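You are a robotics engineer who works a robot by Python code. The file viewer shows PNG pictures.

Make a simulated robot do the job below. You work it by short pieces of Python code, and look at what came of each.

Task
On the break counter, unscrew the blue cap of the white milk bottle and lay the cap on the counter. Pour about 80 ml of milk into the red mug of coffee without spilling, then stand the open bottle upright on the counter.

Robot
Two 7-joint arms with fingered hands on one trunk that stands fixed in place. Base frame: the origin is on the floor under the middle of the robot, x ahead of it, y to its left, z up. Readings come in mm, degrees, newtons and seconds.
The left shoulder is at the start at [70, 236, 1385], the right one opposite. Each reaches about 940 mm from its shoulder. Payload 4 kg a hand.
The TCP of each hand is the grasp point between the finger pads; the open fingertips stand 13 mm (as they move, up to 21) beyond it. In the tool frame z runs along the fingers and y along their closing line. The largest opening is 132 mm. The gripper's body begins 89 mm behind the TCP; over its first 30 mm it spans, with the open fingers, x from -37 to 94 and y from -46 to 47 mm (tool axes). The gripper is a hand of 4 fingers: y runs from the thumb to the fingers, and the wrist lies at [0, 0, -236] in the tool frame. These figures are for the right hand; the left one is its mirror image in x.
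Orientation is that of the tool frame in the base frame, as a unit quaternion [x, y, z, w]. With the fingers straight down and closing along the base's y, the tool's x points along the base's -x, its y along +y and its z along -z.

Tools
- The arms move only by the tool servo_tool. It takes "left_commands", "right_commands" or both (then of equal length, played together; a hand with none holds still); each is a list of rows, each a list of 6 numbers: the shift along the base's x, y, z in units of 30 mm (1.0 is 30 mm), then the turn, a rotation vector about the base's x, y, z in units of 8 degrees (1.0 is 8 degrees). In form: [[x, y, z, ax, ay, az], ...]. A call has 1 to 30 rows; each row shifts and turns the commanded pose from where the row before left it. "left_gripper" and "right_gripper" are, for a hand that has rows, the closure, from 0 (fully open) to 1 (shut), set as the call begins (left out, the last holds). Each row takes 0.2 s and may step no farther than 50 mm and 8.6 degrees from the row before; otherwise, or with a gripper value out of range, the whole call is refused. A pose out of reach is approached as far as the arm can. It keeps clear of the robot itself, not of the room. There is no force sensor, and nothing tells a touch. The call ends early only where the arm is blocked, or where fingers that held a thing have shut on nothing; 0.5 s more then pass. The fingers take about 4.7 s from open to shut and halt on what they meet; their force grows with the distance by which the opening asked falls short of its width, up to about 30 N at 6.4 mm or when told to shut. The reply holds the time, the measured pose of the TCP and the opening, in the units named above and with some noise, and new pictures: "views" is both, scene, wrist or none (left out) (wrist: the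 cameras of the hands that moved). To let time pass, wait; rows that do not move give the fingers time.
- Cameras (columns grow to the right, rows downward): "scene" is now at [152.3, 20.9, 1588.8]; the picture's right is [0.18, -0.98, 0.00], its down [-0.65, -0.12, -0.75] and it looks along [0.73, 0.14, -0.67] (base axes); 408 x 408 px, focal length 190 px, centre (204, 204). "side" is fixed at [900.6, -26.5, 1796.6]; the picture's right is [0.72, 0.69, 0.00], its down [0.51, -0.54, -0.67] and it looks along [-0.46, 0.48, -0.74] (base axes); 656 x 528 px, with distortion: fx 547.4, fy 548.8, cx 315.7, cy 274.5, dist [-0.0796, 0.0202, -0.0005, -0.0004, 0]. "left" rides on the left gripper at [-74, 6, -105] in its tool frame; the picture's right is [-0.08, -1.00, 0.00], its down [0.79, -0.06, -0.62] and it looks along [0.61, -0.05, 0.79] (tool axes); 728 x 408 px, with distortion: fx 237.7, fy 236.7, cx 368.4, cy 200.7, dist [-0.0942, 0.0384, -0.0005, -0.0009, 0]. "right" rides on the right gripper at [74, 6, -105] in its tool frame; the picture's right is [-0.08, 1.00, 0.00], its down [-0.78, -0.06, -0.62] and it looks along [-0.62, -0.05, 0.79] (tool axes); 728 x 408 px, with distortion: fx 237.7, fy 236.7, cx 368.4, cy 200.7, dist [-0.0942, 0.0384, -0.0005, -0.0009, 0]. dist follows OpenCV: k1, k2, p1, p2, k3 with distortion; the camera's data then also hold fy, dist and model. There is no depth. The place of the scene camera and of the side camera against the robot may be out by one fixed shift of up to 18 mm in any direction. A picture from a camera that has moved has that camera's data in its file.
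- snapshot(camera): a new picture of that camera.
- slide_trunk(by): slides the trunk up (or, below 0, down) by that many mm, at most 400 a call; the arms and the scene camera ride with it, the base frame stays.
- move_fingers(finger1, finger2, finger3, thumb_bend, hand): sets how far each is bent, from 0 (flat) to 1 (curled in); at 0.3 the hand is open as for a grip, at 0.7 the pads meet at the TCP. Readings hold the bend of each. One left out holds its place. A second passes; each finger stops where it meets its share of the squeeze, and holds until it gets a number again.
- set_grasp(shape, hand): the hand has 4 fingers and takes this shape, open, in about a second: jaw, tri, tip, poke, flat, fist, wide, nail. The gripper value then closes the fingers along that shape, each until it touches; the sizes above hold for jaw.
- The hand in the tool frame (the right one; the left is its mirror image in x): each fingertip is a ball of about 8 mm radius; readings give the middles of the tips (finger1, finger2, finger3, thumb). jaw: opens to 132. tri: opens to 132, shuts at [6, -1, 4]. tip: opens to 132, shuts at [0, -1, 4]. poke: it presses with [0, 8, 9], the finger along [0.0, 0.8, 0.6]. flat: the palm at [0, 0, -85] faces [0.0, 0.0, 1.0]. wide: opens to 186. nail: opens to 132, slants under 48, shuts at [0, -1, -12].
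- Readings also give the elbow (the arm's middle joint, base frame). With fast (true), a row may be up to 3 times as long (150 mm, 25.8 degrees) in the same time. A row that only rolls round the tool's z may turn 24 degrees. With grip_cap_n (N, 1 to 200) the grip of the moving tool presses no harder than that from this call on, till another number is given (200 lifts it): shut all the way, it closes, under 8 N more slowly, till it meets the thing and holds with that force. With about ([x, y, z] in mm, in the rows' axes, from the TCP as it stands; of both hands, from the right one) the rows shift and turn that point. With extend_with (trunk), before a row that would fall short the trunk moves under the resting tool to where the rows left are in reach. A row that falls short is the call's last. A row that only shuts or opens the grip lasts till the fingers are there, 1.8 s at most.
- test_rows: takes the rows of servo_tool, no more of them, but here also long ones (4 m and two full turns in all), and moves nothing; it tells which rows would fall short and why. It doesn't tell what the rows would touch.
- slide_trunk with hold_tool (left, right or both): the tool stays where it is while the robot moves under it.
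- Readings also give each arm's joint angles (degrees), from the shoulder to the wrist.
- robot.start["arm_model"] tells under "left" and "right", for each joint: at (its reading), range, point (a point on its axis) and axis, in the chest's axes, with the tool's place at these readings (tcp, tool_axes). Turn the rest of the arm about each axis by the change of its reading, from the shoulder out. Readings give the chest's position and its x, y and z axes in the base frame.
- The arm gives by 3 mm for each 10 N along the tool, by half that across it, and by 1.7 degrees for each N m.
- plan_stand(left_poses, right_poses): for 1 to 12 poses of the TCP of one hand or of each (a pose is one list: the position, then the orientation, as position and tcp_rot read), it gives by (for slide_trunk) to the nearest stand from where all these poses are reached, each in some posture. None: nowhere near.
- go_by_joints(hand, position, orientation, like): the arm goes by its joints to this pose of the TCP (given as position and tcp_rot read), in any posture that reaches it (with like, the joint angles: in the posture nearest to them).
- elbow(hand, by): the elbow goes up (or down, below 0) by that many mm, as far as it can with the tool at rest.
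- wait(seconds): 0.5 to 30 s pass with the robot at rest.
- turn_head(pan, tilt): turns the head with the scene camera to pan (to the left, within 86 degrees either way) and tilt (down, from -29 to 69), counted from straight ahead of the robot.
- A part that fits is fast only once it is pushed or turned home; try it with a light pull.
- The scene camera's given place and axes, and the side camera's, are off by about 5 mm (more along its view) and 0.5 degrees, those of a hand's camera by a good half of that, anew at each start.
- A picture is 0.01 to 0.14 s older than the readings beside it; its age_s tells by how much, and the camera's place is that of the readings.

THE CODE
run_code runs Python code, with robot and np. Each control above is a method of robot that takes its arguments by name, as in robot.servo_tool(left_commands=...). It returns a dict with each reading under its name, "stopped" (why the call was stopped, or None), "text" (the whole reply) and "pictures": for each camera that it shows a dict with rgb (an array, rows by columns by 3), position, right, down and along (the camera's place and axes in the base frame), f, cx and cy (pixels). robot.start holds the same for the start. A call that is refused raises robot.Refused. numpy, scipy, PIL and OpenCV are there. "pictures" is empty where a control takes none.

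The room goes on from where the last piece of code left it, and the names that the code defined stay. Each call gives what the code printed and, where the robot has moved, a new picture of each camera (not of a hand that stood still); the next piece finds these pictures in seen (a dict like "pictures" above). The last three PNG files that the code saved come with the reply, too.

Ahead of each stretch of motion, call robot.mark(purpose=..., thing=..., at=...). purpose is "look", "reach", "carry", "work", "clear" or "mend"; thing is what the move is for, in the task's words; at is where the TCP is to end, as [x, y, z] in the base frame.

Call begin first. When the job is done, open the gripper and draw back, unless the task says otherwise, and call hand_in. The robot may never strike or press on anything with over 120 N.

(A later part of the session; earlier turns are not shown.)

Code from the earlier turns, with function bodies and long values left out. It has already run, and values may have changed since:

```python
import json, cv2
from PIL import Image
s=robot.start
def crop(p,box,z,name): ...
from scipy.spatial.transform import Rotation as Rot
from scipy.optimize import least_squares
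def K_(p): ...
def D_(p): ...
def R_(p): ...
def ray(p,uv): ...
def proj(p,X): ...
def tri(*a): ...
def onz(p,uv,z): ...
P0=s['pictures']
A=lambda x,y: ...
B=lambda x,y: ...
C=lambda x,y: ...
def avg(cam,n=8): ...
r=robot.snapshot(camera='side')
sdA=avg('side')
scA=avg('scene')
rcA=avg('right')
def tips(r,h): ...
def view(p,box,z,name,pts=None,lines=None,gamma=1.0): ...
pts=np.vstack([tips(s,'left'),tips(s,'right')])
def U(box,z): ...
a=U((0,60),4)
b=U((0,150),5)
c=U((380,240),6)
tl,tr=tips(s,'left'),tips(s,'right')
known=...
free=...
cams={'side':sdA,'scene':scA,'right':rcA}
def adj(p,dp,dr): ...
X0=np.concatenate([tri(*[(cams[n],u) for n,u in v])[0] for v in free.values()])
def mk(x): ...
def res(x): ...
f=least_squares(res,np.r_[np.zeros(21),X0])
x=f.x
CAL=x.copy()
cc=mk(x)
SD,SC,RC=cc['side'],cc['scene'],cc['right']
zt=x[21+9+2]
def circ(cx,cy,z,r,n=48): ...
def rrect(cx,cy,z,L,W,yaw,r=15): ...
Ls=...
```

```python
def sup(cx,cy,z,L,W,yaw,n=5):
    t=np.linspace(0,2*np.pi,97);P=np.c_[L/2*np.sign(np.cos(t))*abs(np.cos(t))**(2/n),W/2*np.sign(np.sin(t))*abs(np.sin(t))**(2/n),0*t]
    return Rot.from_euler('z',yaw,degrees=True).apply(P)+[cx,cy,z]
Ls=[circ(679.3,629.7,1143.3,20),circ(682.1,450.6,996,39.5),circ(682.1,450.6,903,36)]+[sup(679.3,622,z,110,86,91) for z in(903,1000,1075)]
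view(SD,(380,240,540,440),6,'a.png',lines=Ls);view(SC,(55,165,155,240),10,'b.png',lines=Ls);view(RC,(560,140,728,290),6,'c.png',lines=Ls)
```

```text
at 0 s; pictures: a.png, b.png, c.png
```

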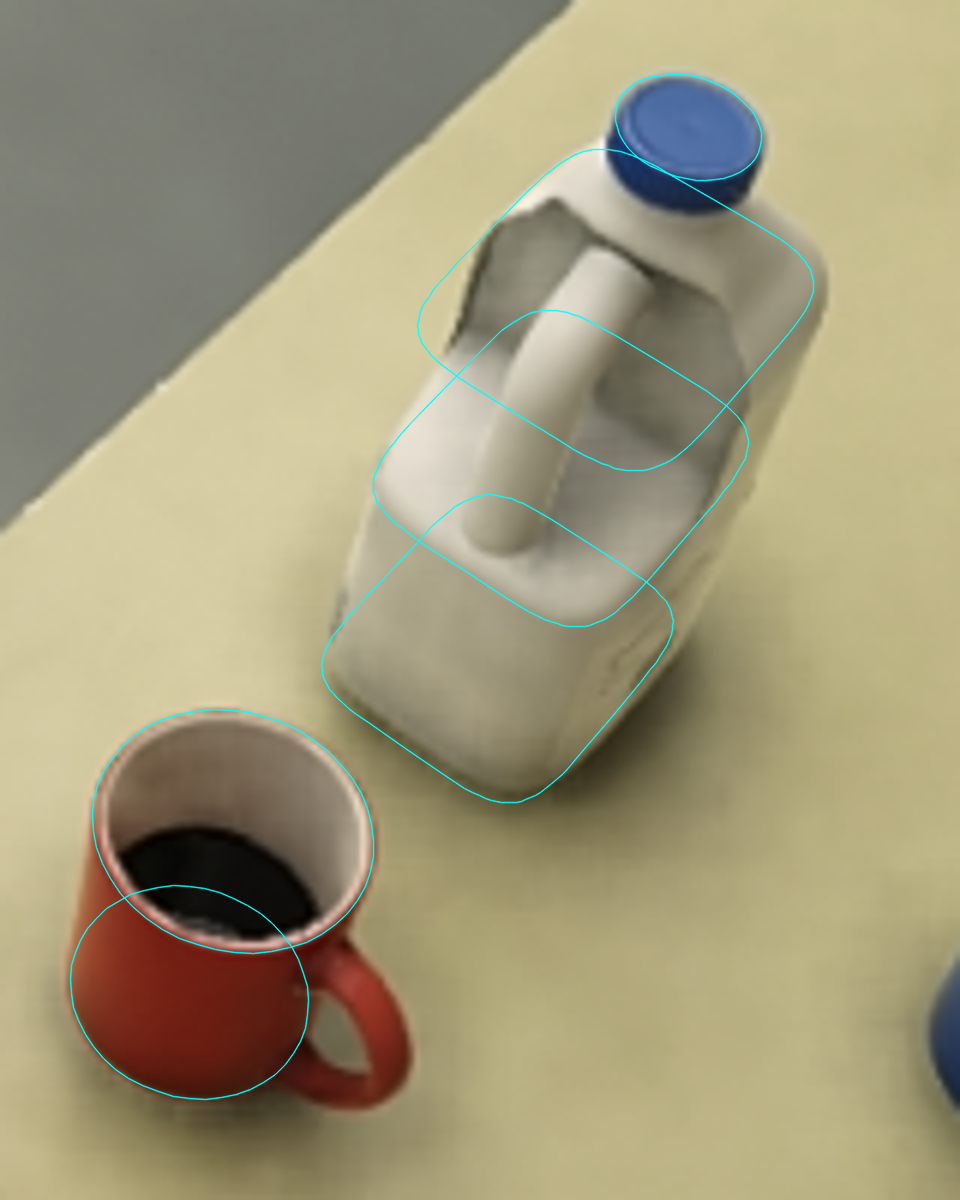

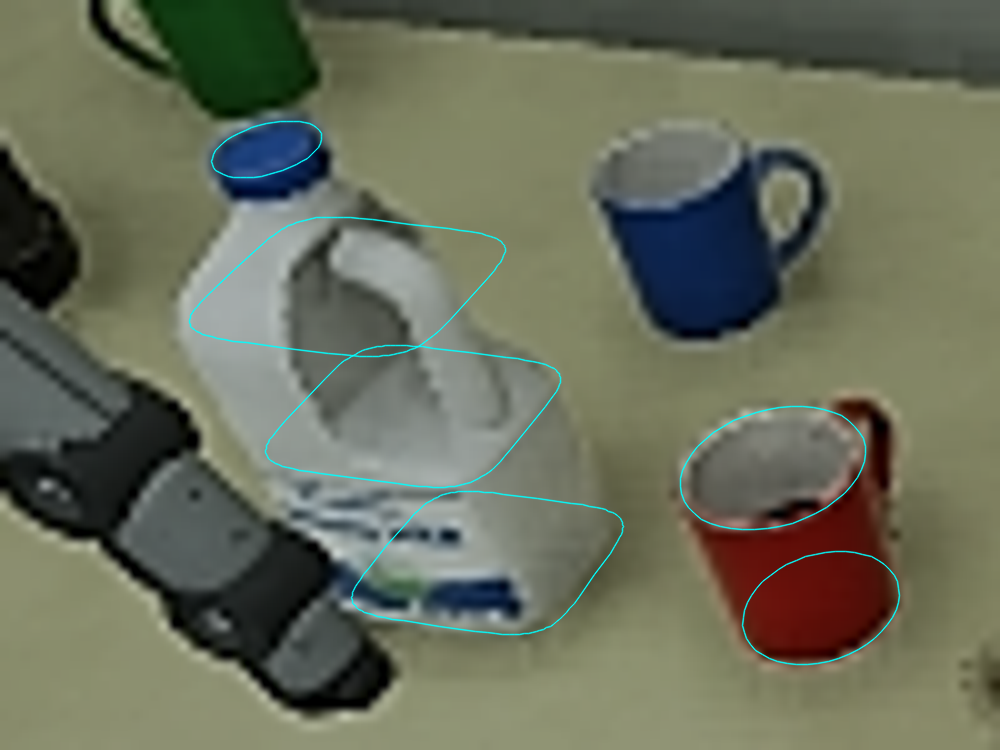

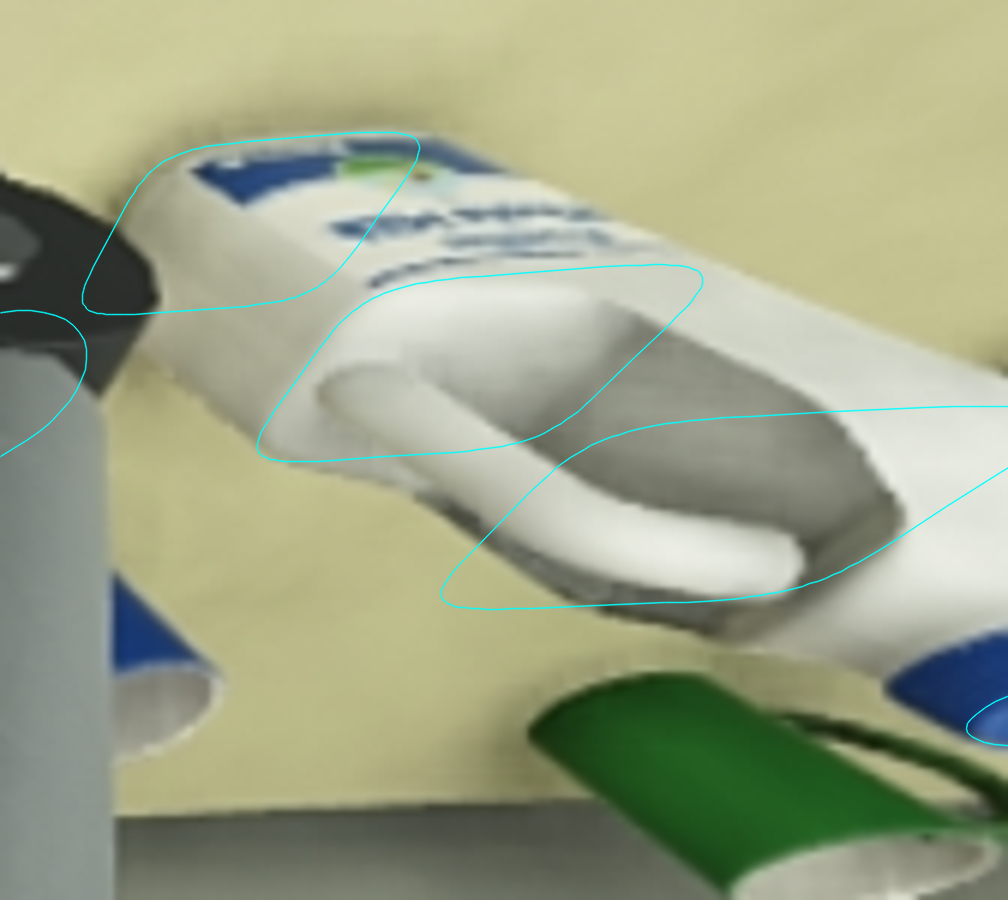

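```python
lc=P0['left']
RL=Rot.from_quat(s['left_tcp_rot']);pL=np.array(s['left_position'])
for n,u1,u2 in [('f pip',(167,177),a(1034,246)),('f dip',(193,133),a(1063,307)),('t pip',(518,243),a(737,367)),('t dip',(512,198),a(717,457))]:
    X,e=tri((lc,u1),(SD,u2));print(n,RL.inv().apply(X-pL).round(1),e)
AM=s['arm_model']
def fk(h,q,chest=np.array(s['chest position'])):
    m=AM[h];R=np.eye(3);t=np.zeros(3);pts=[]
    for i in range(7):
        p=np.array(m['point'][i]);ax=np.array(m['axis'][i]);ax=ax/np.linalg.norm(ax)
        pts.append(R@p+t)
        Ri=cv2.Rodrigues(ax*np.radians(q[i]-m['at'][i]))[0]
        t=t+R@(p-Ri@p);R=R@Ri
    Cx=np.array(s['chest axes']).T
    return Cx@(R@np.array(m['tcp'])+t)+chest, Cx@R@np.array(m['tool_axes']).T, np.array(pts)@Cx.T+chest
def ik(h,p,R,q0,dz=0,w=.02,wm=0.0):
    ch=np.array(s['chest position'])+[0,0,dz];lo,hi=np.array(AM[h]['range']).T;Rm=R.as_matrix()
    def f(q):
        P,M,_=fk(h,q,ch);return np.r_[P-p,300*cv2.Rodrigues(M@Rm.T)[0].ravel(),w*(q-q0),wm*((q-(lo+hi)/2)/((hi-lo)/2))**3]
    o=least_squares(f,np.clip(q0,lo+1.1,hi-1.1),bounds=(lo+1,hi-1));return o.x,np.linalg.norm(o.fun[:6]),fk(h,o.x,ch)[2][3]
def Rside(yaw=0,pitch=0,roll=0):
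    B=Rot.from_matrix(np.array([[0,0,-1],[0,1,0],[1,0,0]]).T)
    return Rot.from_euler('z',yaw,degrees=True)*Rot.from_euler('x',roll,degrees=True)*Rot.from_euler('y',pitch,degrees=True)*B
def Rdown(yaw): return Rot.from_euler('z',yaw,degrees=True)*Rot.from_quat([0,1,0,0])
np.set_printoptions(suppress=True,precision=1,linewidth=160)
rng=np.random.default_rng(0)
def sols(h,p,R,dz,n=12):
    lo,hi=np.array(AM[h]['range']).T;out=[]
    for i in range(n):
        q,e,el=ik(h,np.array(p,float),R,rng.uniform(lo,hi),dz,w=.0005,wm=1.)
        if e<2 and not any(abs(q-o[0]).max()<15 for o in out):out.append((q,el))
    return out
for dz in(0,-100,-200):
    print('dz',dz)
    for n,h,p,R in [('grasp','left',[670,629,975],Rside()),('hold','left',[600,180,975],Rside(-20)),('pourT','left',[672,620,1050],Rside(0,0,95)),('pourF','left',[560,335,1050],Rside(-45,0,-95)),('cap','right',[605,170,1138],Rdown(0))]:
        for q,el in sols(h,p,R,dz,8):print(' ',n,q,el)
```

```text
f pip [-38.6  54.7 -55.5] [np.float64(1.1), np.float64(1.1)]
f dip [-35.9  68.4 -22. ] [np.float64(1.1), np.float64(1.1)]
t pip [-12.3 -57.2 -47.7] [np.float64(0.1), np.float64(0.1)]
t dip [-11.  -71.  -16.7] [np.float64(0.5), np.float64(0.5)]
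dz 0
  grasp [  39.7   41.6 -146.     4.3   60.   -25.8 -121.1] [ 223.3  453.6 1159.9]
  grasp [ 64.4  23.3 141.7  45.9   4.4 -79.9 -50.4] [ 340.   391.7 1228.9]
  grasp [ 13.1  39.3   4.2  44.8 -15.   33.9 119.3] [ 161.2  457.9 1132. ]
  grasp [ 23.1  32.8  34.9  30.  -49.3  22.5  81. ] [ 204.3  439.5 1135.9]
  grasp [  33.7   45.4  -85.1   20.8   56.4   17.2 -161.7] [ 219.6  461.6 1165.3]
  hold [-11.9  13.5  -5.9  97.1 -11.2   8.6 100.4] [  30.5  314.3 1047.7]
  pourT [ 77.3  26.2 135.3  56.   54.4 -79.2 170.9] [ 359.4  409.5 1297.4]
  pourT [ 3.4 47.5 -0.1 65.7 -2.6 22.  41.5] [ 115.1  492.5 1153.1]
  pourT [  55.6   64.1 -118.    54.4   58.1   -3.8  101.6] [ 207.4  536.5 1273.3]
  pourT [  72.9   14.7  135.5   63.7  -25.8  -85.6 -112.9] [ 378.9  345.9 1266.6]
  pourT [ 18.   24.6  46.7  57.1 -51.4   3.8  -5.6] [ 185.1  401.4 1100.6]
  pourF [  45.5   73.  -101.1   88.    47.8   33.3  -97.2] [ 159.   559.5 1289.2]
  pourF [  -4.9   65.9  -28.    91.7    9.3   40.4 -118.6] [  84.3  547.4 1228.3]
  pourF [  15.2   72.5  -60.1   90.3   30.2   37.9 -106.9] [ 119.3  559.3 1263.4]
  pourF [ -11.5   52.8   -3.2   91.1  -20.9   39.3 -135.6] [  58.5  511.8 1171.8]
dz -100
  grasp [ 79.   19.5 127.1  64.4  37.8 -85.6 -72.5] [ 379.4  375.9 1206.2]
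  grasp [  57.7   68.3 -115.2   59.4   55.    -1.4 -166. ] [ 193.5  548.5 1191.3]
  grasp [  5.4  60.4 -21.3  67.7  17.5  18.7 157.1] [ 116.1  532.6 1107.4]
  grasp [ 21.6  23.   54.   58.7 -57.   -3.7  86.9] [ 200.9  395.3 1004. ]
  grasp [ 13.7  65.8 -41.1  66.1  29.5  15.4 168. ] [ 131.2  544.5 1134.2]
  hold [ -9.7  30.5 -17.7 113.8   4.5  -5.7 114.7] [ 47.8 404.2 980.4]
  hold [ 30.1  56.6 -81.2 111.7  47.3 -13.5 135.8] [ 182.6  509.4 1100. ]
  hold [-11.2  -3.5  13.1 112.7 -34.1  -9.7  95.5] [ 32.4 222.4 938.9]
  hold [  49.5   56.  -107.   110.6   58.7  -18.   141. ] [ 230.4  507.5 1136.1]
  pourT [  84.8   13.7  115.4   74.5   51.3  -88.6 -170.9] [ 397.9  346.3 1242. ]
  pourT [ 85.9  18.8 117.6  69.5  68.7 -84.7 170.3] [ 387.8  374.6 1247.9]
  pourT [ 10.7  75.6 -37.1  78.8  26.9   7.3  75.9] [ 114.   567.9 1186.8]
  pourT [  9.7  32.9  34.9  76.9 -39.7   1.9  19.9] [ 142.8  440.2 1012. ]
  pourT [ 21.3  22.3  52.1  73.1 -56.6 -10.8   3.8] [ 201.1  390.8 1001.6]
  pourT [-2.8 65.  -7.4 80.1 10.1 10.9 61.8] [  93.6  549.5 1133.8]
  pourF [ -20.5   73.1   -5.1  104.9    6.1   33.7 -111.7] [  62.9  567.8 1177.2]
  pourF [  29.1   85.2  -69.8  103.7   31.    31.1 -100.2] [ 107.7  580.  1239.6]
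  pourF [ -20.4   64.     4.9  104.8  -10.    33.5 -119.1] [  47.   549.7 1134.1]
dz -200
  grasp [ 20.1  25.8  49.2  75.1 -55.1  -9.8 104.4] [193.1 408.7 908.4]
  grasp [ 85.7   8.1 118.1  81.7   1.8 -90.9 -29.6] [ 407.7  312.6 1144.9]
  grasp [  3.8  76.8 -26.3  80.6  22.8   7.8 170.5] [ 104.1  571.3 1094.8]
  grasp [  90.9   79.7 -136.1   77.5   44.2   -1.4 -171. ] [ 153.6  574.2 1164.1]
  hold [ 38.8  64.5 -79.9 125.5  41.5 -24.7 137.7] [ 185.4  536.3 1050.3]
  hold [ -6.3  34.  -13.1 126.5  -0.5 -20.5 121.2] [ 68.1 424.4 891.7]
  hold [ -6.6  -1.8  13.4 125.7 -37.1 -23.9 106.8] [ 60.3 232.7 836.7]
  pourT [ 19.2  31.4  43.3  84.1 -52.4 -12.8  23.1] [185.4 435.8 923.7]
  pourT [ 86.4   8.1 120.6  81.7 -63.6 -91.1 -61.7] [ 408.2  311.9 1148. ]
  pourT [ 90.1  14.  101.3  76.   83.  -87.2 171. ] [ 399.4  350.1 1179.9]
  pourT [-7.7 65.5 13.3 89.1 -6.3  4.1 60.6] [  81.8  555.5 1045.2]
  pourT [  89.1    2.5  109.3   89.1    0.6  -91.8 -114.9] [ 415.3  280.9 1169.6]
  pourF [-32.9 114.9 -20.4 110.   59.7  19.7 -80.9] [ 168.6  556.  1283.8]
  pourF [ -2.7  98.7 -32.6 112.4  33.8  26.3 -90. ] [  98.   582.2 1219.8]
at 0 s; pictures: none, as the robot has not moved
```

```python
d=U((560,140),6);e=U((55,165),10)
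def onx(p,uv,x):
    o,dd=ray(p,uv);return (o+dd*(x-o[0])/dd[0]).round(1)
print('crease near',tri((SD,c(455,340)),(SC,e(330,425)),(RC,d(625,305))))
print('wall top near',tri((SD,c(492,232)),(SC,e(290,275)),(RC,d(830,418))))
print('peak near',tri((SD,c(555,200)),(SC,e(338,222)),(RC,d(905,518))))
print('crease far',onx(SD,c(715,478),722),'walltop far',onx(SD,c(748,385),720),'peak far',tri((SD,c(718,300)),(RC,d(725,635))))
print('crease mid',onx(SD,c(600,405),684),onx(RC,d(535,415),679),onx(SC,e(385,355),679))
for u in [(320,395),(430,475),(560,550),(680,590),(790,595)]:print('handle far/outer',onx(RC,d(*u),685))
for u in [(410,372),(520,440),(620,500),(760,522)]:print('handle near/inner',onx(RC,d(*u),673))
for u in [(487,415),(455,340),(420,280),(385,255),(345,245)]:print('handle axis',onx(SC,e(*u),679.3))
print('micro top',onx(SC,(333,194),755))
def null(h,p,R,dz,n=40):
    lo,hi=np.array(AM[h]['range']).T;out=[]
    for i in range(n):
        q,er,el=ik(h,np.array(p,float),R,rng.uniform(lo,hi),dz,w=.005)
        if er<1 and not any(abs(q-o[0]).max()<20 for o in out):out.append((q,el))
    return sorted(out,key=lambda o:o[0][2])
import time;t0=time.time()
for n,h,p,R in [('grasp','left',[670,661,1045],Rside()),('hold','left',[620,180,1045],Rside(-20)),('cap','right',[610,140,1145],Rdown(90))]:
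    for q,el in null(h,p,R,-120,14):print(' ',n,q,el)
print(time.time()-t0)
```

```text
crease near (array([ 635.7,  620.5, 1026.5]), [np.float64(2.1), np.float64(4.9), np.float64(3.5)])
wall top near (array([ 641. ,  611.3, 1091.3]), [np.float64(4.6), np.float64(15.8), np.float64(13.2)])
peak near (array([ 656.9,  604.2, 1114.7]), [np.float64(2.4), np.float64(12.3), np.float64(13.2)])
crease far [ 722.   630.1 1022.7] walltop far [ 720.   632.9 1062.4] peak far (array([ 706.6,  620.5, 1100.1]), [np.float64(0.1), np.float64(0.1)])
crease mid [ 684.   623.1 1031.1] [ 679.   622.5 1026.2] [ 679.   622.7 1035.1]
handle far/outer [ 685.   575.5 1003.3]
handle far/outer [ 685.   575.2 1046.7]
handle far/outer [ 685.   580.9 1082.3]
handle far/outer [ 685.   595.  1099.7]
handle far/outer [ 685.   618.  1102.4]
handle near/inner [ 673.   596.3 1006.9]
handle near/inner [ 673.   597.5 1044.1]
handle near/inner [ 673.  598. 1073.]
handle near/inner [ 673.   621.8 1084. ]
handle axis [ 679.3  584.7 1005.6]
handle axis [ 679.3  583.1 1050. ]
handle axis [ 679.3  586.5 1082.5]
handle axis [ 679.3  597.9 1094.1]
handle axis [ 679.3  615.3 1096.8]
micro top [ 755.  -333.5 1158.2]
  grasp [  66.2   79.6 -108.    69.8   41.7    5.6 -170.8] [ 150.2  572.5 1219.3]
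  grasp [  7.8  74.7 -28.5  73.   21.6  13.8 171. ] [ 111.7  567.4 1164. ]
  grasp [  0.2  56.5  10.1  73.9 -10.6  15.7 143.6] [ 101.4  528.9 1078.3]
  grasp [ 84.3  17.7 113.6  69.6  42.3 -87.4 -64.7] [ 389.2  369.1 1221.2]
  grasp [  97.1   42.2  145.2   58.    76.1  -50.5 -122.9] [ 316.4  482.9 1270.3]
  hold [ 14.3  55.1 -46.2 121.8  24.7 -20.7 133. ] [ 144.4  508.2 1060.1]
  hold [ -1.8  37.  -18.4 122.3   3.3 -19.  123.1] [ 90.6 437.3 981.1]
  hold [ -5.8  15.5  -0.2 122.  -18.7 -20.  112.8] [ 67.3 329.1 929.2]
1.2907497882843018
at 0 s; pictures: none, as the robot has not moved
```

```python
from scipy.spatial.transform import Slerp
def seg(p0,R0,p1,R1,n):
    dp=(np.array(p1,float)-p0)/n/30;dr=np.degrees((R1*R0.inv()).as_rotvec())/n/8
    return [list(map(float,np.r_[dp,dr]))]*n
rows=seg(pL,RL,[500,655,1060],Rside(),15)
t=robot.test_rows(left_commands=rows);print(t['text'])
q0=np.array(s['left_joint angles'])
for tgt in([500,655,1060],[460,640,1075]):
  for seed in([-10,40,15,90,-25,15,110],[-10,60,-10,90,0,15,140],[-10,30,35,90,-45,15,100]):
    q1,er,el=ik('left',np.array(tgt,float),Rside(),np.array(seed,float));print(tgt,q1,er,el)
    Pp=[fk('left',q0+(q1-q0)*u) for u in np.linspace(0,1,11)]
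    print(np.array([p[0] for p in Pp]).T.round(0), sum(np.degrees(Rot.from_matrix(Pp[i+1][1]@Pp[i][1].T).magnitude()) for i in range(10)))
```

```text
left hand would fall short: row 15 (row 15: joint 1, 7 at its end (1 is at the shoulder); short by 20.0 mm and 4.0 degrees; another posture of the arm reaches the last pose; with extend_with the robot looks for a place from which the rows are in reach)
left fingertips at the last pose, as now bent (base frame): [[503.0, 728.0, 1084.0], [503.0, 728.0, 1061.0], [503.0, 728.0, 1038.0], [502.0, 578.0, 1061.0]]
[500, 655, 1060] [-24.3  35.6  39.9  83.2 -26.4  25.7 125. ] 0.0022636095968325393 [ -19.8  455.  1128.8]
[[ 327.  374.  419.  461.  502.  538.  566.  582.  580.  554.  500.]
 [ 355.  326.  305.  299.  311.  342.  391.  455.  526.  596.  655.]
 [1317. 1314. 1319. 1329. 1337. 1337. 1323. 1289. 1233. 1156. 1060.]] 330.9882634143918
[500, 655, 1060] [-39.1  53.8  18.6  84.1  15.3  27.5 152.1] 0.0052772944453904095 [ -31.2  522.7 1213.8]
[[ 327.  376.  424.  471.  516.  556.  588.  604.  598.  564.  500.]
 [ 355.  321.  294.  282.  287.  314.  361.  424.  500.  579.  655.]
 [1317. 1303. 1297. 1296. 1294. 1286. 1267. 1234. 1186. 1126. 1060.]] 329.72339693225865
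[500, 655, 1060] [-14.8  28.7  50.4  80.5 -45.1  19.8 112.7] 0.0010508366620281273 [  14.2  424.5 1097. ]
[[ 327.  376.  421.  463.  502.  534.  559.  572.  569.  545.  500.]
 [ 355.  330.  315.  315.  333.  371.  425.  489.  556.  615.  655.]
 [1317. 1322. 1336. 1352. 1366. 1370. 1356. 1320. 1257. 1169. 1060.]] 334.2025970898245
[460, 640, 1075] [-31.2  31.3  45.8  91.6 -28.   24.8 126.3] 0.003420574246657906 [ -59.1  436.2 1130.3]
[[ 327.  370.  410.  449.  486.  519.  545.  559.  553.  522.  460.]
 [ 355.  323.  298.  286.  292.  318.  364.  426.  499.  573.  640.]
 [1317. 1309. 1310. 1316. 1322. 1322. 1310. 1281. 1231. 1161. 1075.]] 329.35450233838753
[460, 640, 1075] [-47.4  46.9  30.   92.8   8.2  27.4 147.2] 0.006022353481091085 [ -77.9  500.7 1212.4]
[[ 327.  371.  413.  453.  493.  530.  559.  574.  566.  530.  460.]
 [ 355.  317.  285.  266.  265.  286.  329.  393.  471.  556.  640.]
 [1317. 1299. 1289. 1286. 1284. 1278. 1263. 1233. 1190. 1135. 1075.]] 327.35160595922054
[460, 640, 1075] [-20.6  24.6  55.6  89.3 -46.9  19.2 115.5] 0.0018724792643044928 [ -21.2  404.5 1093.6]
[[ 327.  372.  413.  452.  487.  517.  540.  550.  543.  514.  460.]
 [ 355.  327.  307.  302.  315.  347.  398.  460.  528.  592.  640.]
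 [1317. 1317. 1326. 1339. 1351. 1355. 1343. 1311. 1255. 1175. 1075.]] 332.625182220584
at 0 s; pictures: scene, side
```

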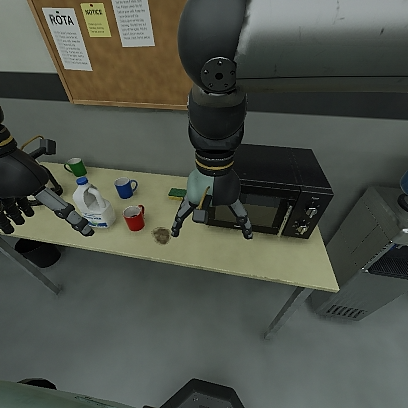

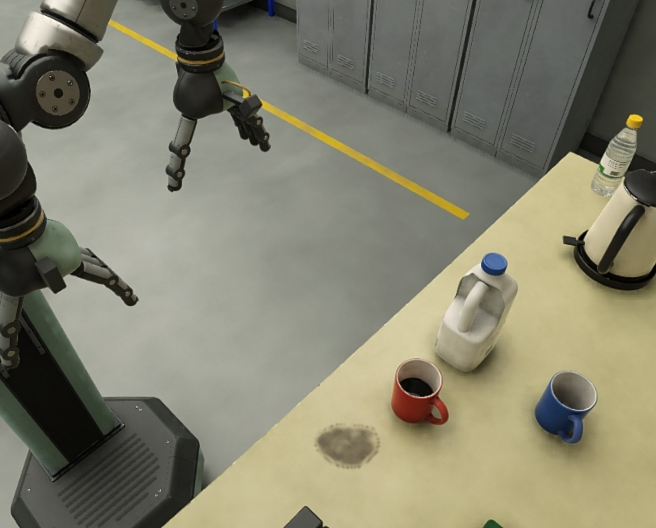

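```python
def st(r,hs=('left','right')):
    global last;last=r
    print('t',r['time_s'],'stopped',r['stopped'],'chest',r['chest position'])
    for h in hs:print(h,r[h+'_position'],r[h+'_tcp_rot'],'w',r[h+'_width'],'q',r[h+'_joint angles'],'tips',r[h+'_fingertips'])
robot.mark(purpose='reach',thing='white milk bottle',at=[490,655,1060])
r=robot.go_by_joints(hand='left',position=[490,655,1060],orientation=list(map(float,Rside().as_quat())),like=[-24,35,41,85,-28,25,124])
print(r['text']);st(r)
```

```text
time_s: 6.3
left_position: [488.6, 653.9, 1060.0]
left_tcp_rot: [-0.001, 0.708, -0.002, 0.706]
left_width: 131.7
left_shape: jaw
left_bend: [0.3, 0.3, 0.3, 0.3]
left_fingertips: [[-22.8, 74.3, 5.2], [0.1, 74.1, 5.4], [22.9, 74.1, 4.4], [-0.2, -75.7, 4.6]]
left_joint angles: [-25.1, 33.5, 43.3, 84.9, -29.8, 25.1, 123.7]
left_elbow: [-26.6, 444.7, 1121.2]
right_position: [407.8, 57.4, 1279.2]
right_tcp_rot: [0.001, 1.0, -0.001, -0.002]
right_width: 131.8
right_shape: jaw
right_bend: [0.3, 0.3, 0.3, 0.3]
right_fingertips: [[23.3, 74.0, 4.7], [0.2, 73.9, 5.0], [-23.0, 73.9, 5.3], [-1.3, -74.8, 3.5]]
right_joint angles: [125.9, 4.9, -91.9, 101.0, -83.8, 35.3, 97.5]
right_elbow: [351.7, -233.5, 1586.6]
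trunk travel left (down, up): [-864.0, 76.0]
chest position: [2.0, 3.2, 1383.8]
chest axes: [[1.0, 0.0, -0.0021], [0.0, 1.0, -0.0021], [0.0021, 0.0021, 1.0]]
head pan, tilt: [10.6, 41.5]
t 6.3 stopped None chest [2.0, 3.2, 1383.8]
left [488.6, 653.9, 1060.0] [-0.001, 0.708, -0.002, 0.706] w 131.7 q [-25.1, 33.5, 43.3, 84.9, -29.8, 25.1, 123.7] tips [[-22.8, 74.3, 5.2], [0.1, 74.1, 5.4], [22.9, 74.1, 4.4], [-0.2, -75.7, 4.6]]
right [407.8, 57.4, 1279.2] [0.001, 1.0, -0.001, -0.002] w 131.8 q [125.9, 4.9, -91.9, 101.0, -83.8, 35.3, 97.5] tips [[23.3, 74.0, 4.7], [0.2, 73.9, 5.0], [-23.0, 73.9, 5.3], [-1.3, -74.8, 3.5]]
at 6 s; pictures: scene, left, side
```

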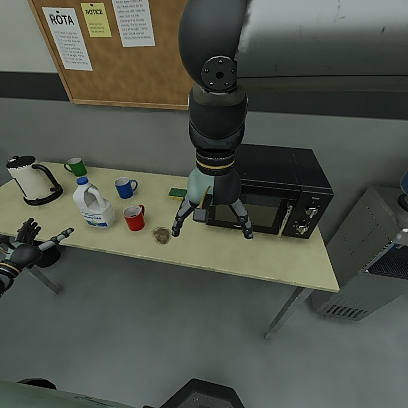

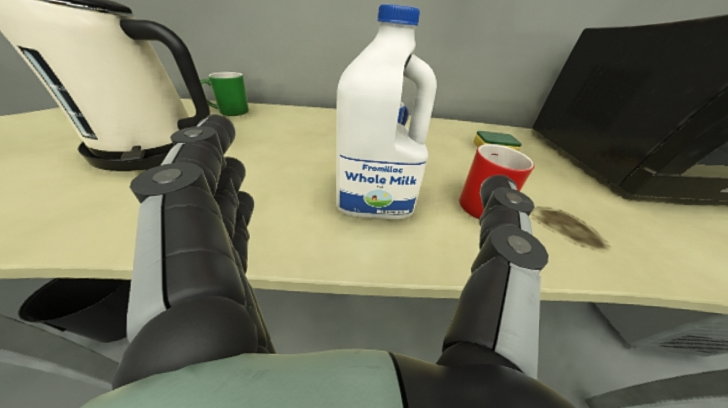

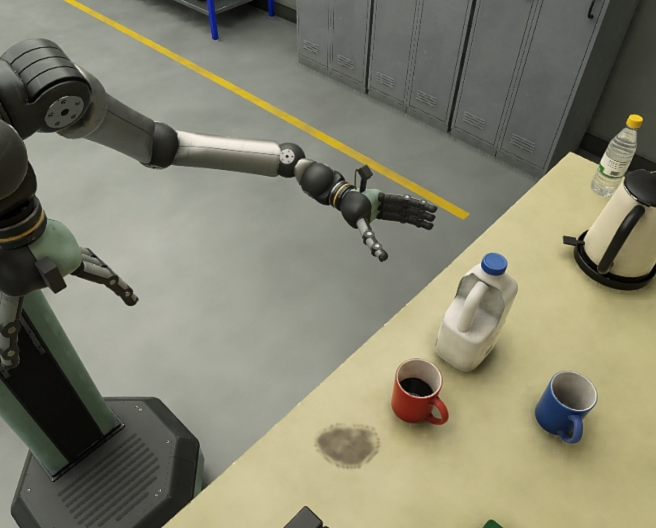

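```python
L1=avg('left');r1=r
def calS(p):return adj(p,CAL[0:3]+CAL[3:6],CAL[6:9])
def calC(p):return adj(p,CAL[0:3]+CAL[9:12],CAL[12:15])
SD1=calS(avg('side'));SC1=calC(avg('scene'))
def rect(p,o,eu,ev,ur,vr,z,name,step=10):
    uu=np.arange(ur[0],ur[1],np.sign(ur[1]-ur[0])/z);vv=np.arange(vr[0],vr[1],np.sign(vr[1]-vr[0])/z)
    G=np.array(o,float)+uu[None,:,None]*np.array(eu,float)+vv[:,None,None]*np.array(ev,float)
    cam=(G-p['position'])@R_(p).T;xn,yn=cam[...,0]/cam[...,2],cam[...,1]/cam[...,2];k=D_(p);r2=xn*xn+yn*yn;g=1+k[0]*r2+k[1]*r2*r2
    mx=(xn*g+2*k[2]*xn*yn+k[3]*(r2+2*xn*xn))*p['f']+p['cx'];my=(yn*g+k[2]*(r2+2*yn*yn)+2*k[3]*xn*yn)*p.get('fy',p['f'])+p['cy']
    im=cv2.remap(np.clip(p['rgb'],0,255).astype(np.uint8),mx.astype('f'),my.astype('f'),cv2.INTER_CUBIC)
    ov=im.copy()
    for u in range(int(np.ceil(min(ur)/step))*step,int(max(ur)),step):
        X=int(abs(u-ur[0])*z);cv2.line(ov,(X,0),(X,im.shape[0]),(255,0,0),1)
    for v in range(int(np.ceil(min(vr)/step))*step,int(max(vr)),step):
        Y=int(abs(v-vr[0])*z);cv2.line(ov,(0,Y),(im.shape[1],Y),(255,0,0),1)
    im=cv2.addWeighted(im,.75,ov,.25,0)
    for u in range(int(np.ceil(min(ur)/step/2))*step*2,int(max(ur)),2*step):cv2.putText(im,str(u),(int(abs(u-ur[0])*z)-12,12),0,.4,(255,255,0))
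    for v in range(int(np.ceil(min(vr)/step/2))*step*2,int(max(vr)),2*step):cv2.putText(im,str(v),(0,int(abs(v-vr[0])*z)+4),0,.4,(255,0,0))
    Image.fromarray(im).save(name)
rect(L1,[679.3,0,0],[0,1,0],[0,0,1],(720,540),(1160,880),4,'a.png')
view(L1,(320,0,460,230),5,'b.png',lines=[circ(679.3,629.7,1143.3,20)]+[sup(679.3,629,z,118,86,90) for z in(903,1000,1075)])
view(SD1,(340,160,540,380),5,'c.png',tips(r,'left'))
print(L1['position'])
```

```text
[ 383.9  660.2 1136. ]
at 6 s; pictures: a.png, b.png, c.png
```

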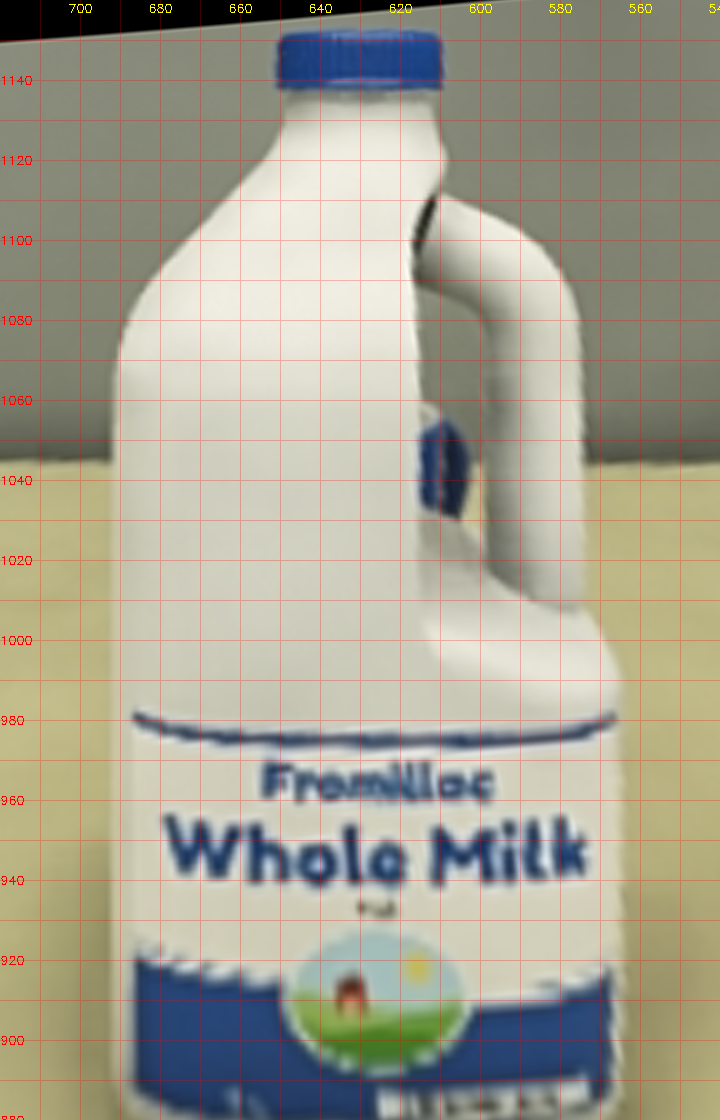

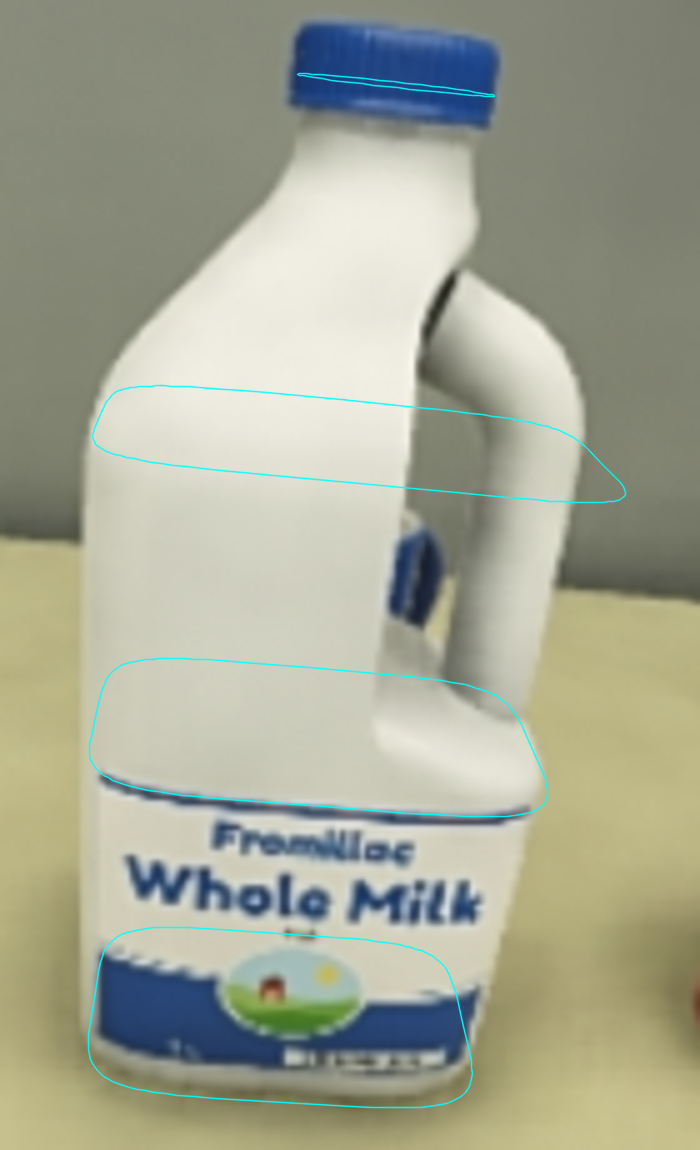

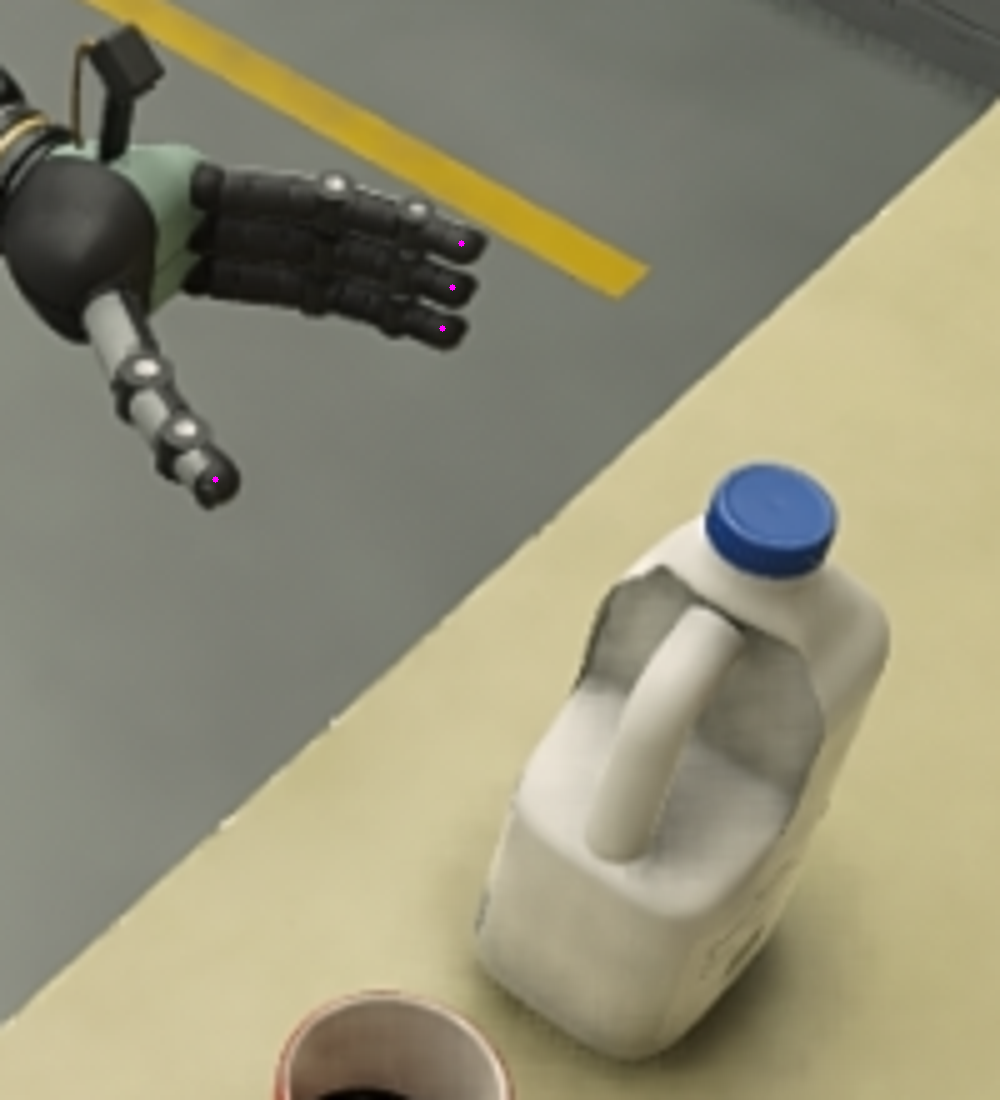

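```python
view(L1,(440,110,630,270),6,'a.png',tips(r1,'left'),gamma=.6)
view(L1,(130,50,280,230),6,'b.png',tips(r1,'left'),gamma=.6)
view(SC1,(0,145,190,275),7,'c.png',tips(r1,'left'),gamma=.7)
print(RL.inv().apply(lc['position']-pL), Rot.from_quat(r1['left_tcp_rot']).inv().apply(L1['position']-r1['left_position']))
```

```text
[ -74.5    5.2 -106.8] [ -75.7    5.8 -104.9]
at 6 s; pictures: a.png, b.png, c.png
```

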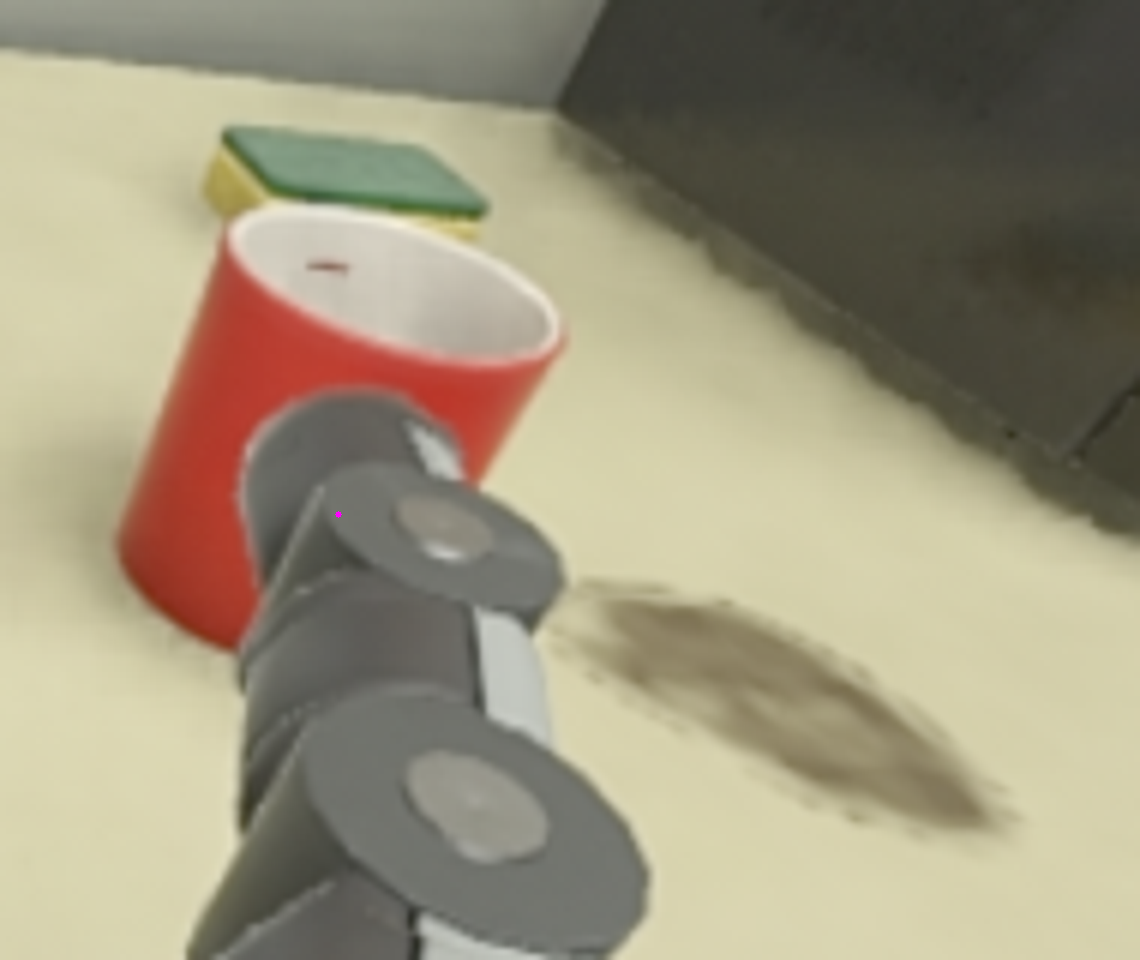

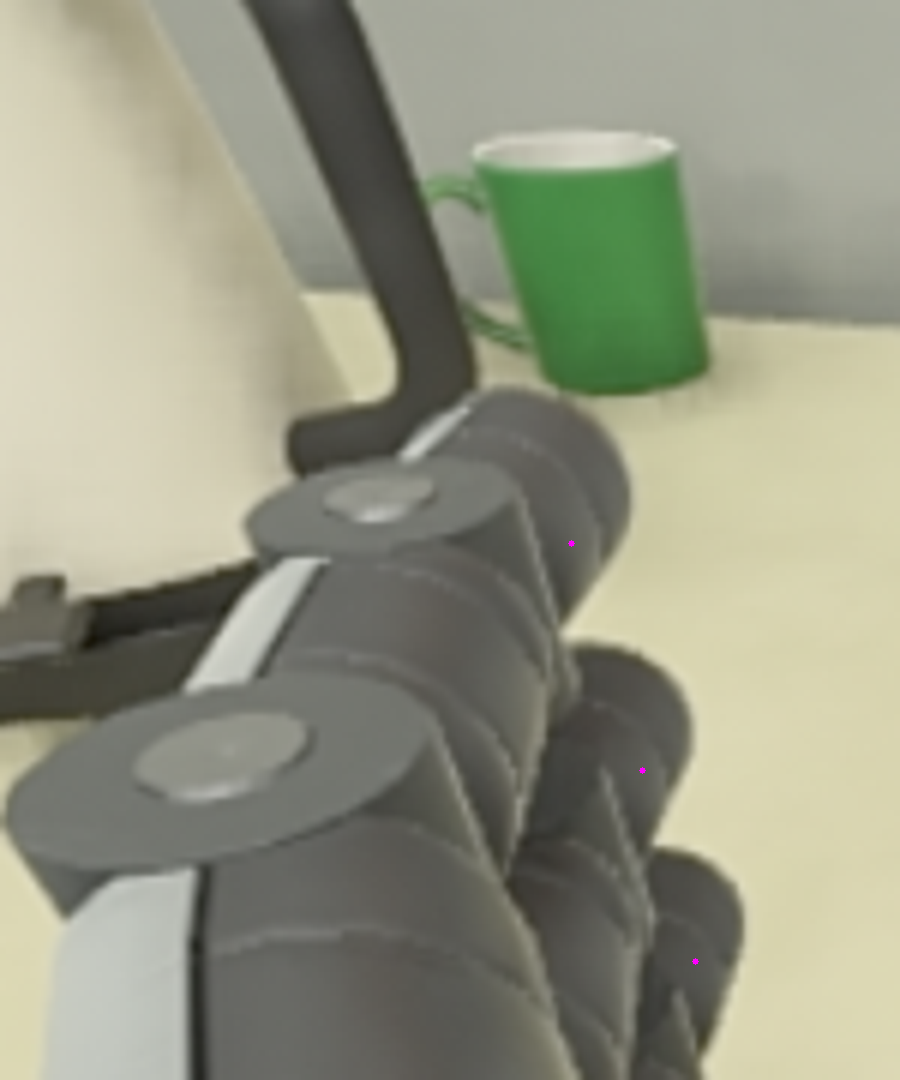

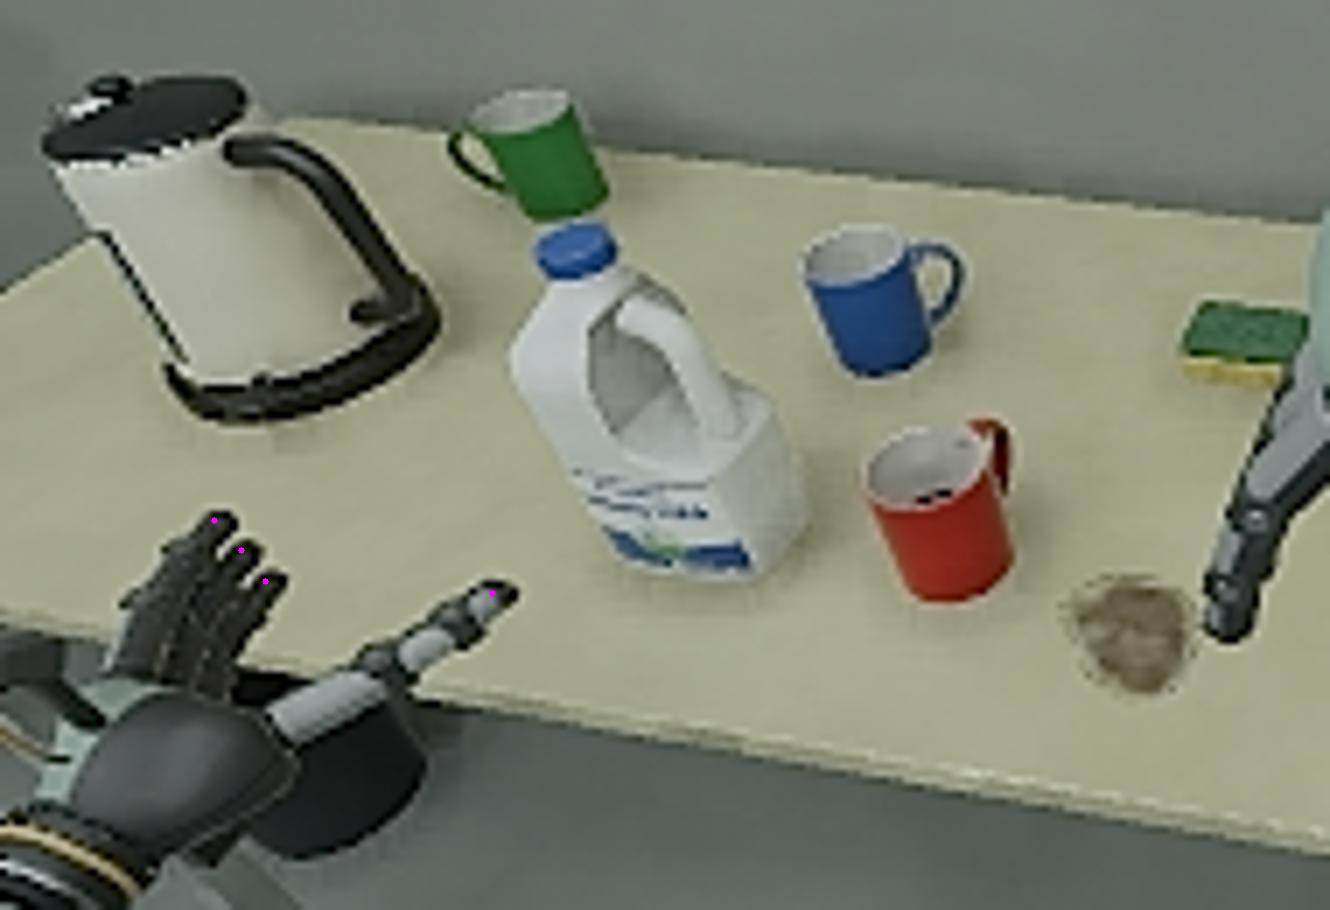

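```python
la=U((440,110),6);lb=U((130,50),6);lcap=U((320,0),5);s1=U((340,160),5);c1=U((0,145),7)
t1=tips(r1,'left')
known2=known+[('side',t1[0],s1(464,244)),('side',t1[1],s1(454,288)),('side',t1[2],s1(445,329)),('side',t1[3],s1(216,481)),
('left',t1[0],lb(533,492)),('left',t1[1],lb(607,735)),('left',t1[2],lb(668,927)),('left',t1[3],la(357,493)),
('scene',t1[0],c1(220,524)),('scene',t1[1],c1(245,554)),('scene',t1[2],c1(271,586)),('scene',t1[3],c1(497,595))]
free2={k:list(v) for k,v in free.items()}
free2['cap'].append(('left',lcap(398,33)));free2['red'].append(('left',la(396,284)));free2['green'].append(('left',lb(576,149)));free2['stain'].append(('left',la(785,703)))
def adjh(p,dp,dr):
    M=R_(p).T;return adj(p,M@dp,M@dr)
def mk2(x):
    cc=mk(x);cc['left']=adjh(L1,x[21:24],x[24:27]);return cc
def res(x):
    cc=mk2(x);r=[x[0:3]/10,x[3:6]/4,x[6:9]/.35,x[9:12]/4,x[12:15]/.35,x[15:18]/2.5,x[18:21]/.25,x[21:24]/3,x[24:27]/.25]
    for n,X,u in known2:r.append((proj(cc[n],X)[0]-u)/(1.5 if n=='left' else .7))
    for i,(k,v) in enumerate(free2.items()):
        for n,u in v:r.append((proj(cc[n],x[27+3*i:30+3*i])[0]-u)/(.5 if n in('side','scene') else 1.)/(2 if k=='stain' else 1))
    return np.concatenate(r)
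f=least_squares(res,np.r_[np.zeros(27),X0]);x=f.x
with np.printoptions(precision=2):print(x[:27].reshape(-1,3),f.cost)
print(dict(zip(free2,x[27:].reshape(-1,3).round(1))));print(f.fun[27:].reshape(-1,2).T)
CAL=x.copy();cc=mk2(x);SD,SC,RC,LC=cc['side'],cc['scene'],cc['right'],cc['left']
def calL(p):return adjh(p,CAL[21:24],CAL[24:27])
cap=x[27:30]
rect(LC,[cap[0],0,0],[0,1,0],[0,0,1],(720,540),(1160,960),5,'a.png')
Ls=[circ(*cap,20)]+[sup(cap[0],cap[1],z,118,86,90) for z in(903,1000,1070)]
view(LC,(320,0,460,230),5,'b.png',lines=Ls);view(SD,(380,240,540,440),6,'c.png',lines=Ls)
```

```text
[[-7.32  6.86 -2.45]
 [-0.31  2.2   1.21]
 [-0.09 -0.03  0.06]
 [-0.86 -1.1  -1.61]
 [-0.2   0.19  0.1 ]
 [-0.15  0.14  0.41]
 [ 0.07 -0.04  0.12]
 [ 1.06  2.55  4.6 ]
 [-0.12 -0.14 -0.11]] 11.227259950850497
{'cap': array([ 678.9,  629.4, 1145.5]), 'red': array([681.5, 452.3, 994.4]), 'blue': array([888.1, 613. , 994.4]), 'stain': array([647.3, 314.2, 900.9]), 'green': array([1029. , 1008.9,  997.7])}
[[ 0.1  0.3  0.3 -0.4  1.  -0.9  0.5  0.2  0.4 -1.1  0.7 -0.1 -0.3  0.  -0.5  0.1 -0.2  0.2 -0.2  0.1 -0.5 -0.1 -0.6 -0.6  0.4  0.4  0.6  0.1 -0.1  0.1 -0.
  -0.2 -0.5  0.5 -0.3 -0.8  0.2  0.6 -0.2]
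 [ 0.6  0.5 -0.1  0.   0.4 -0.4  0.3  0.9  0.2 -0.3  0.1 -0.8  0.3  0.2  0.1 -0.1  0.2 -0.2  0.7 -0.9 -0.1 -0.1 -0.5 -0.  -1.  -0.4  0.9  0.1  0.6 -0.3  0.1
  -0.1 -0.3  0.2  0.3 -0.6 -0.1  0.1 -0.1]]
at 6 s; pictures: a.png, b.png, c.png
```

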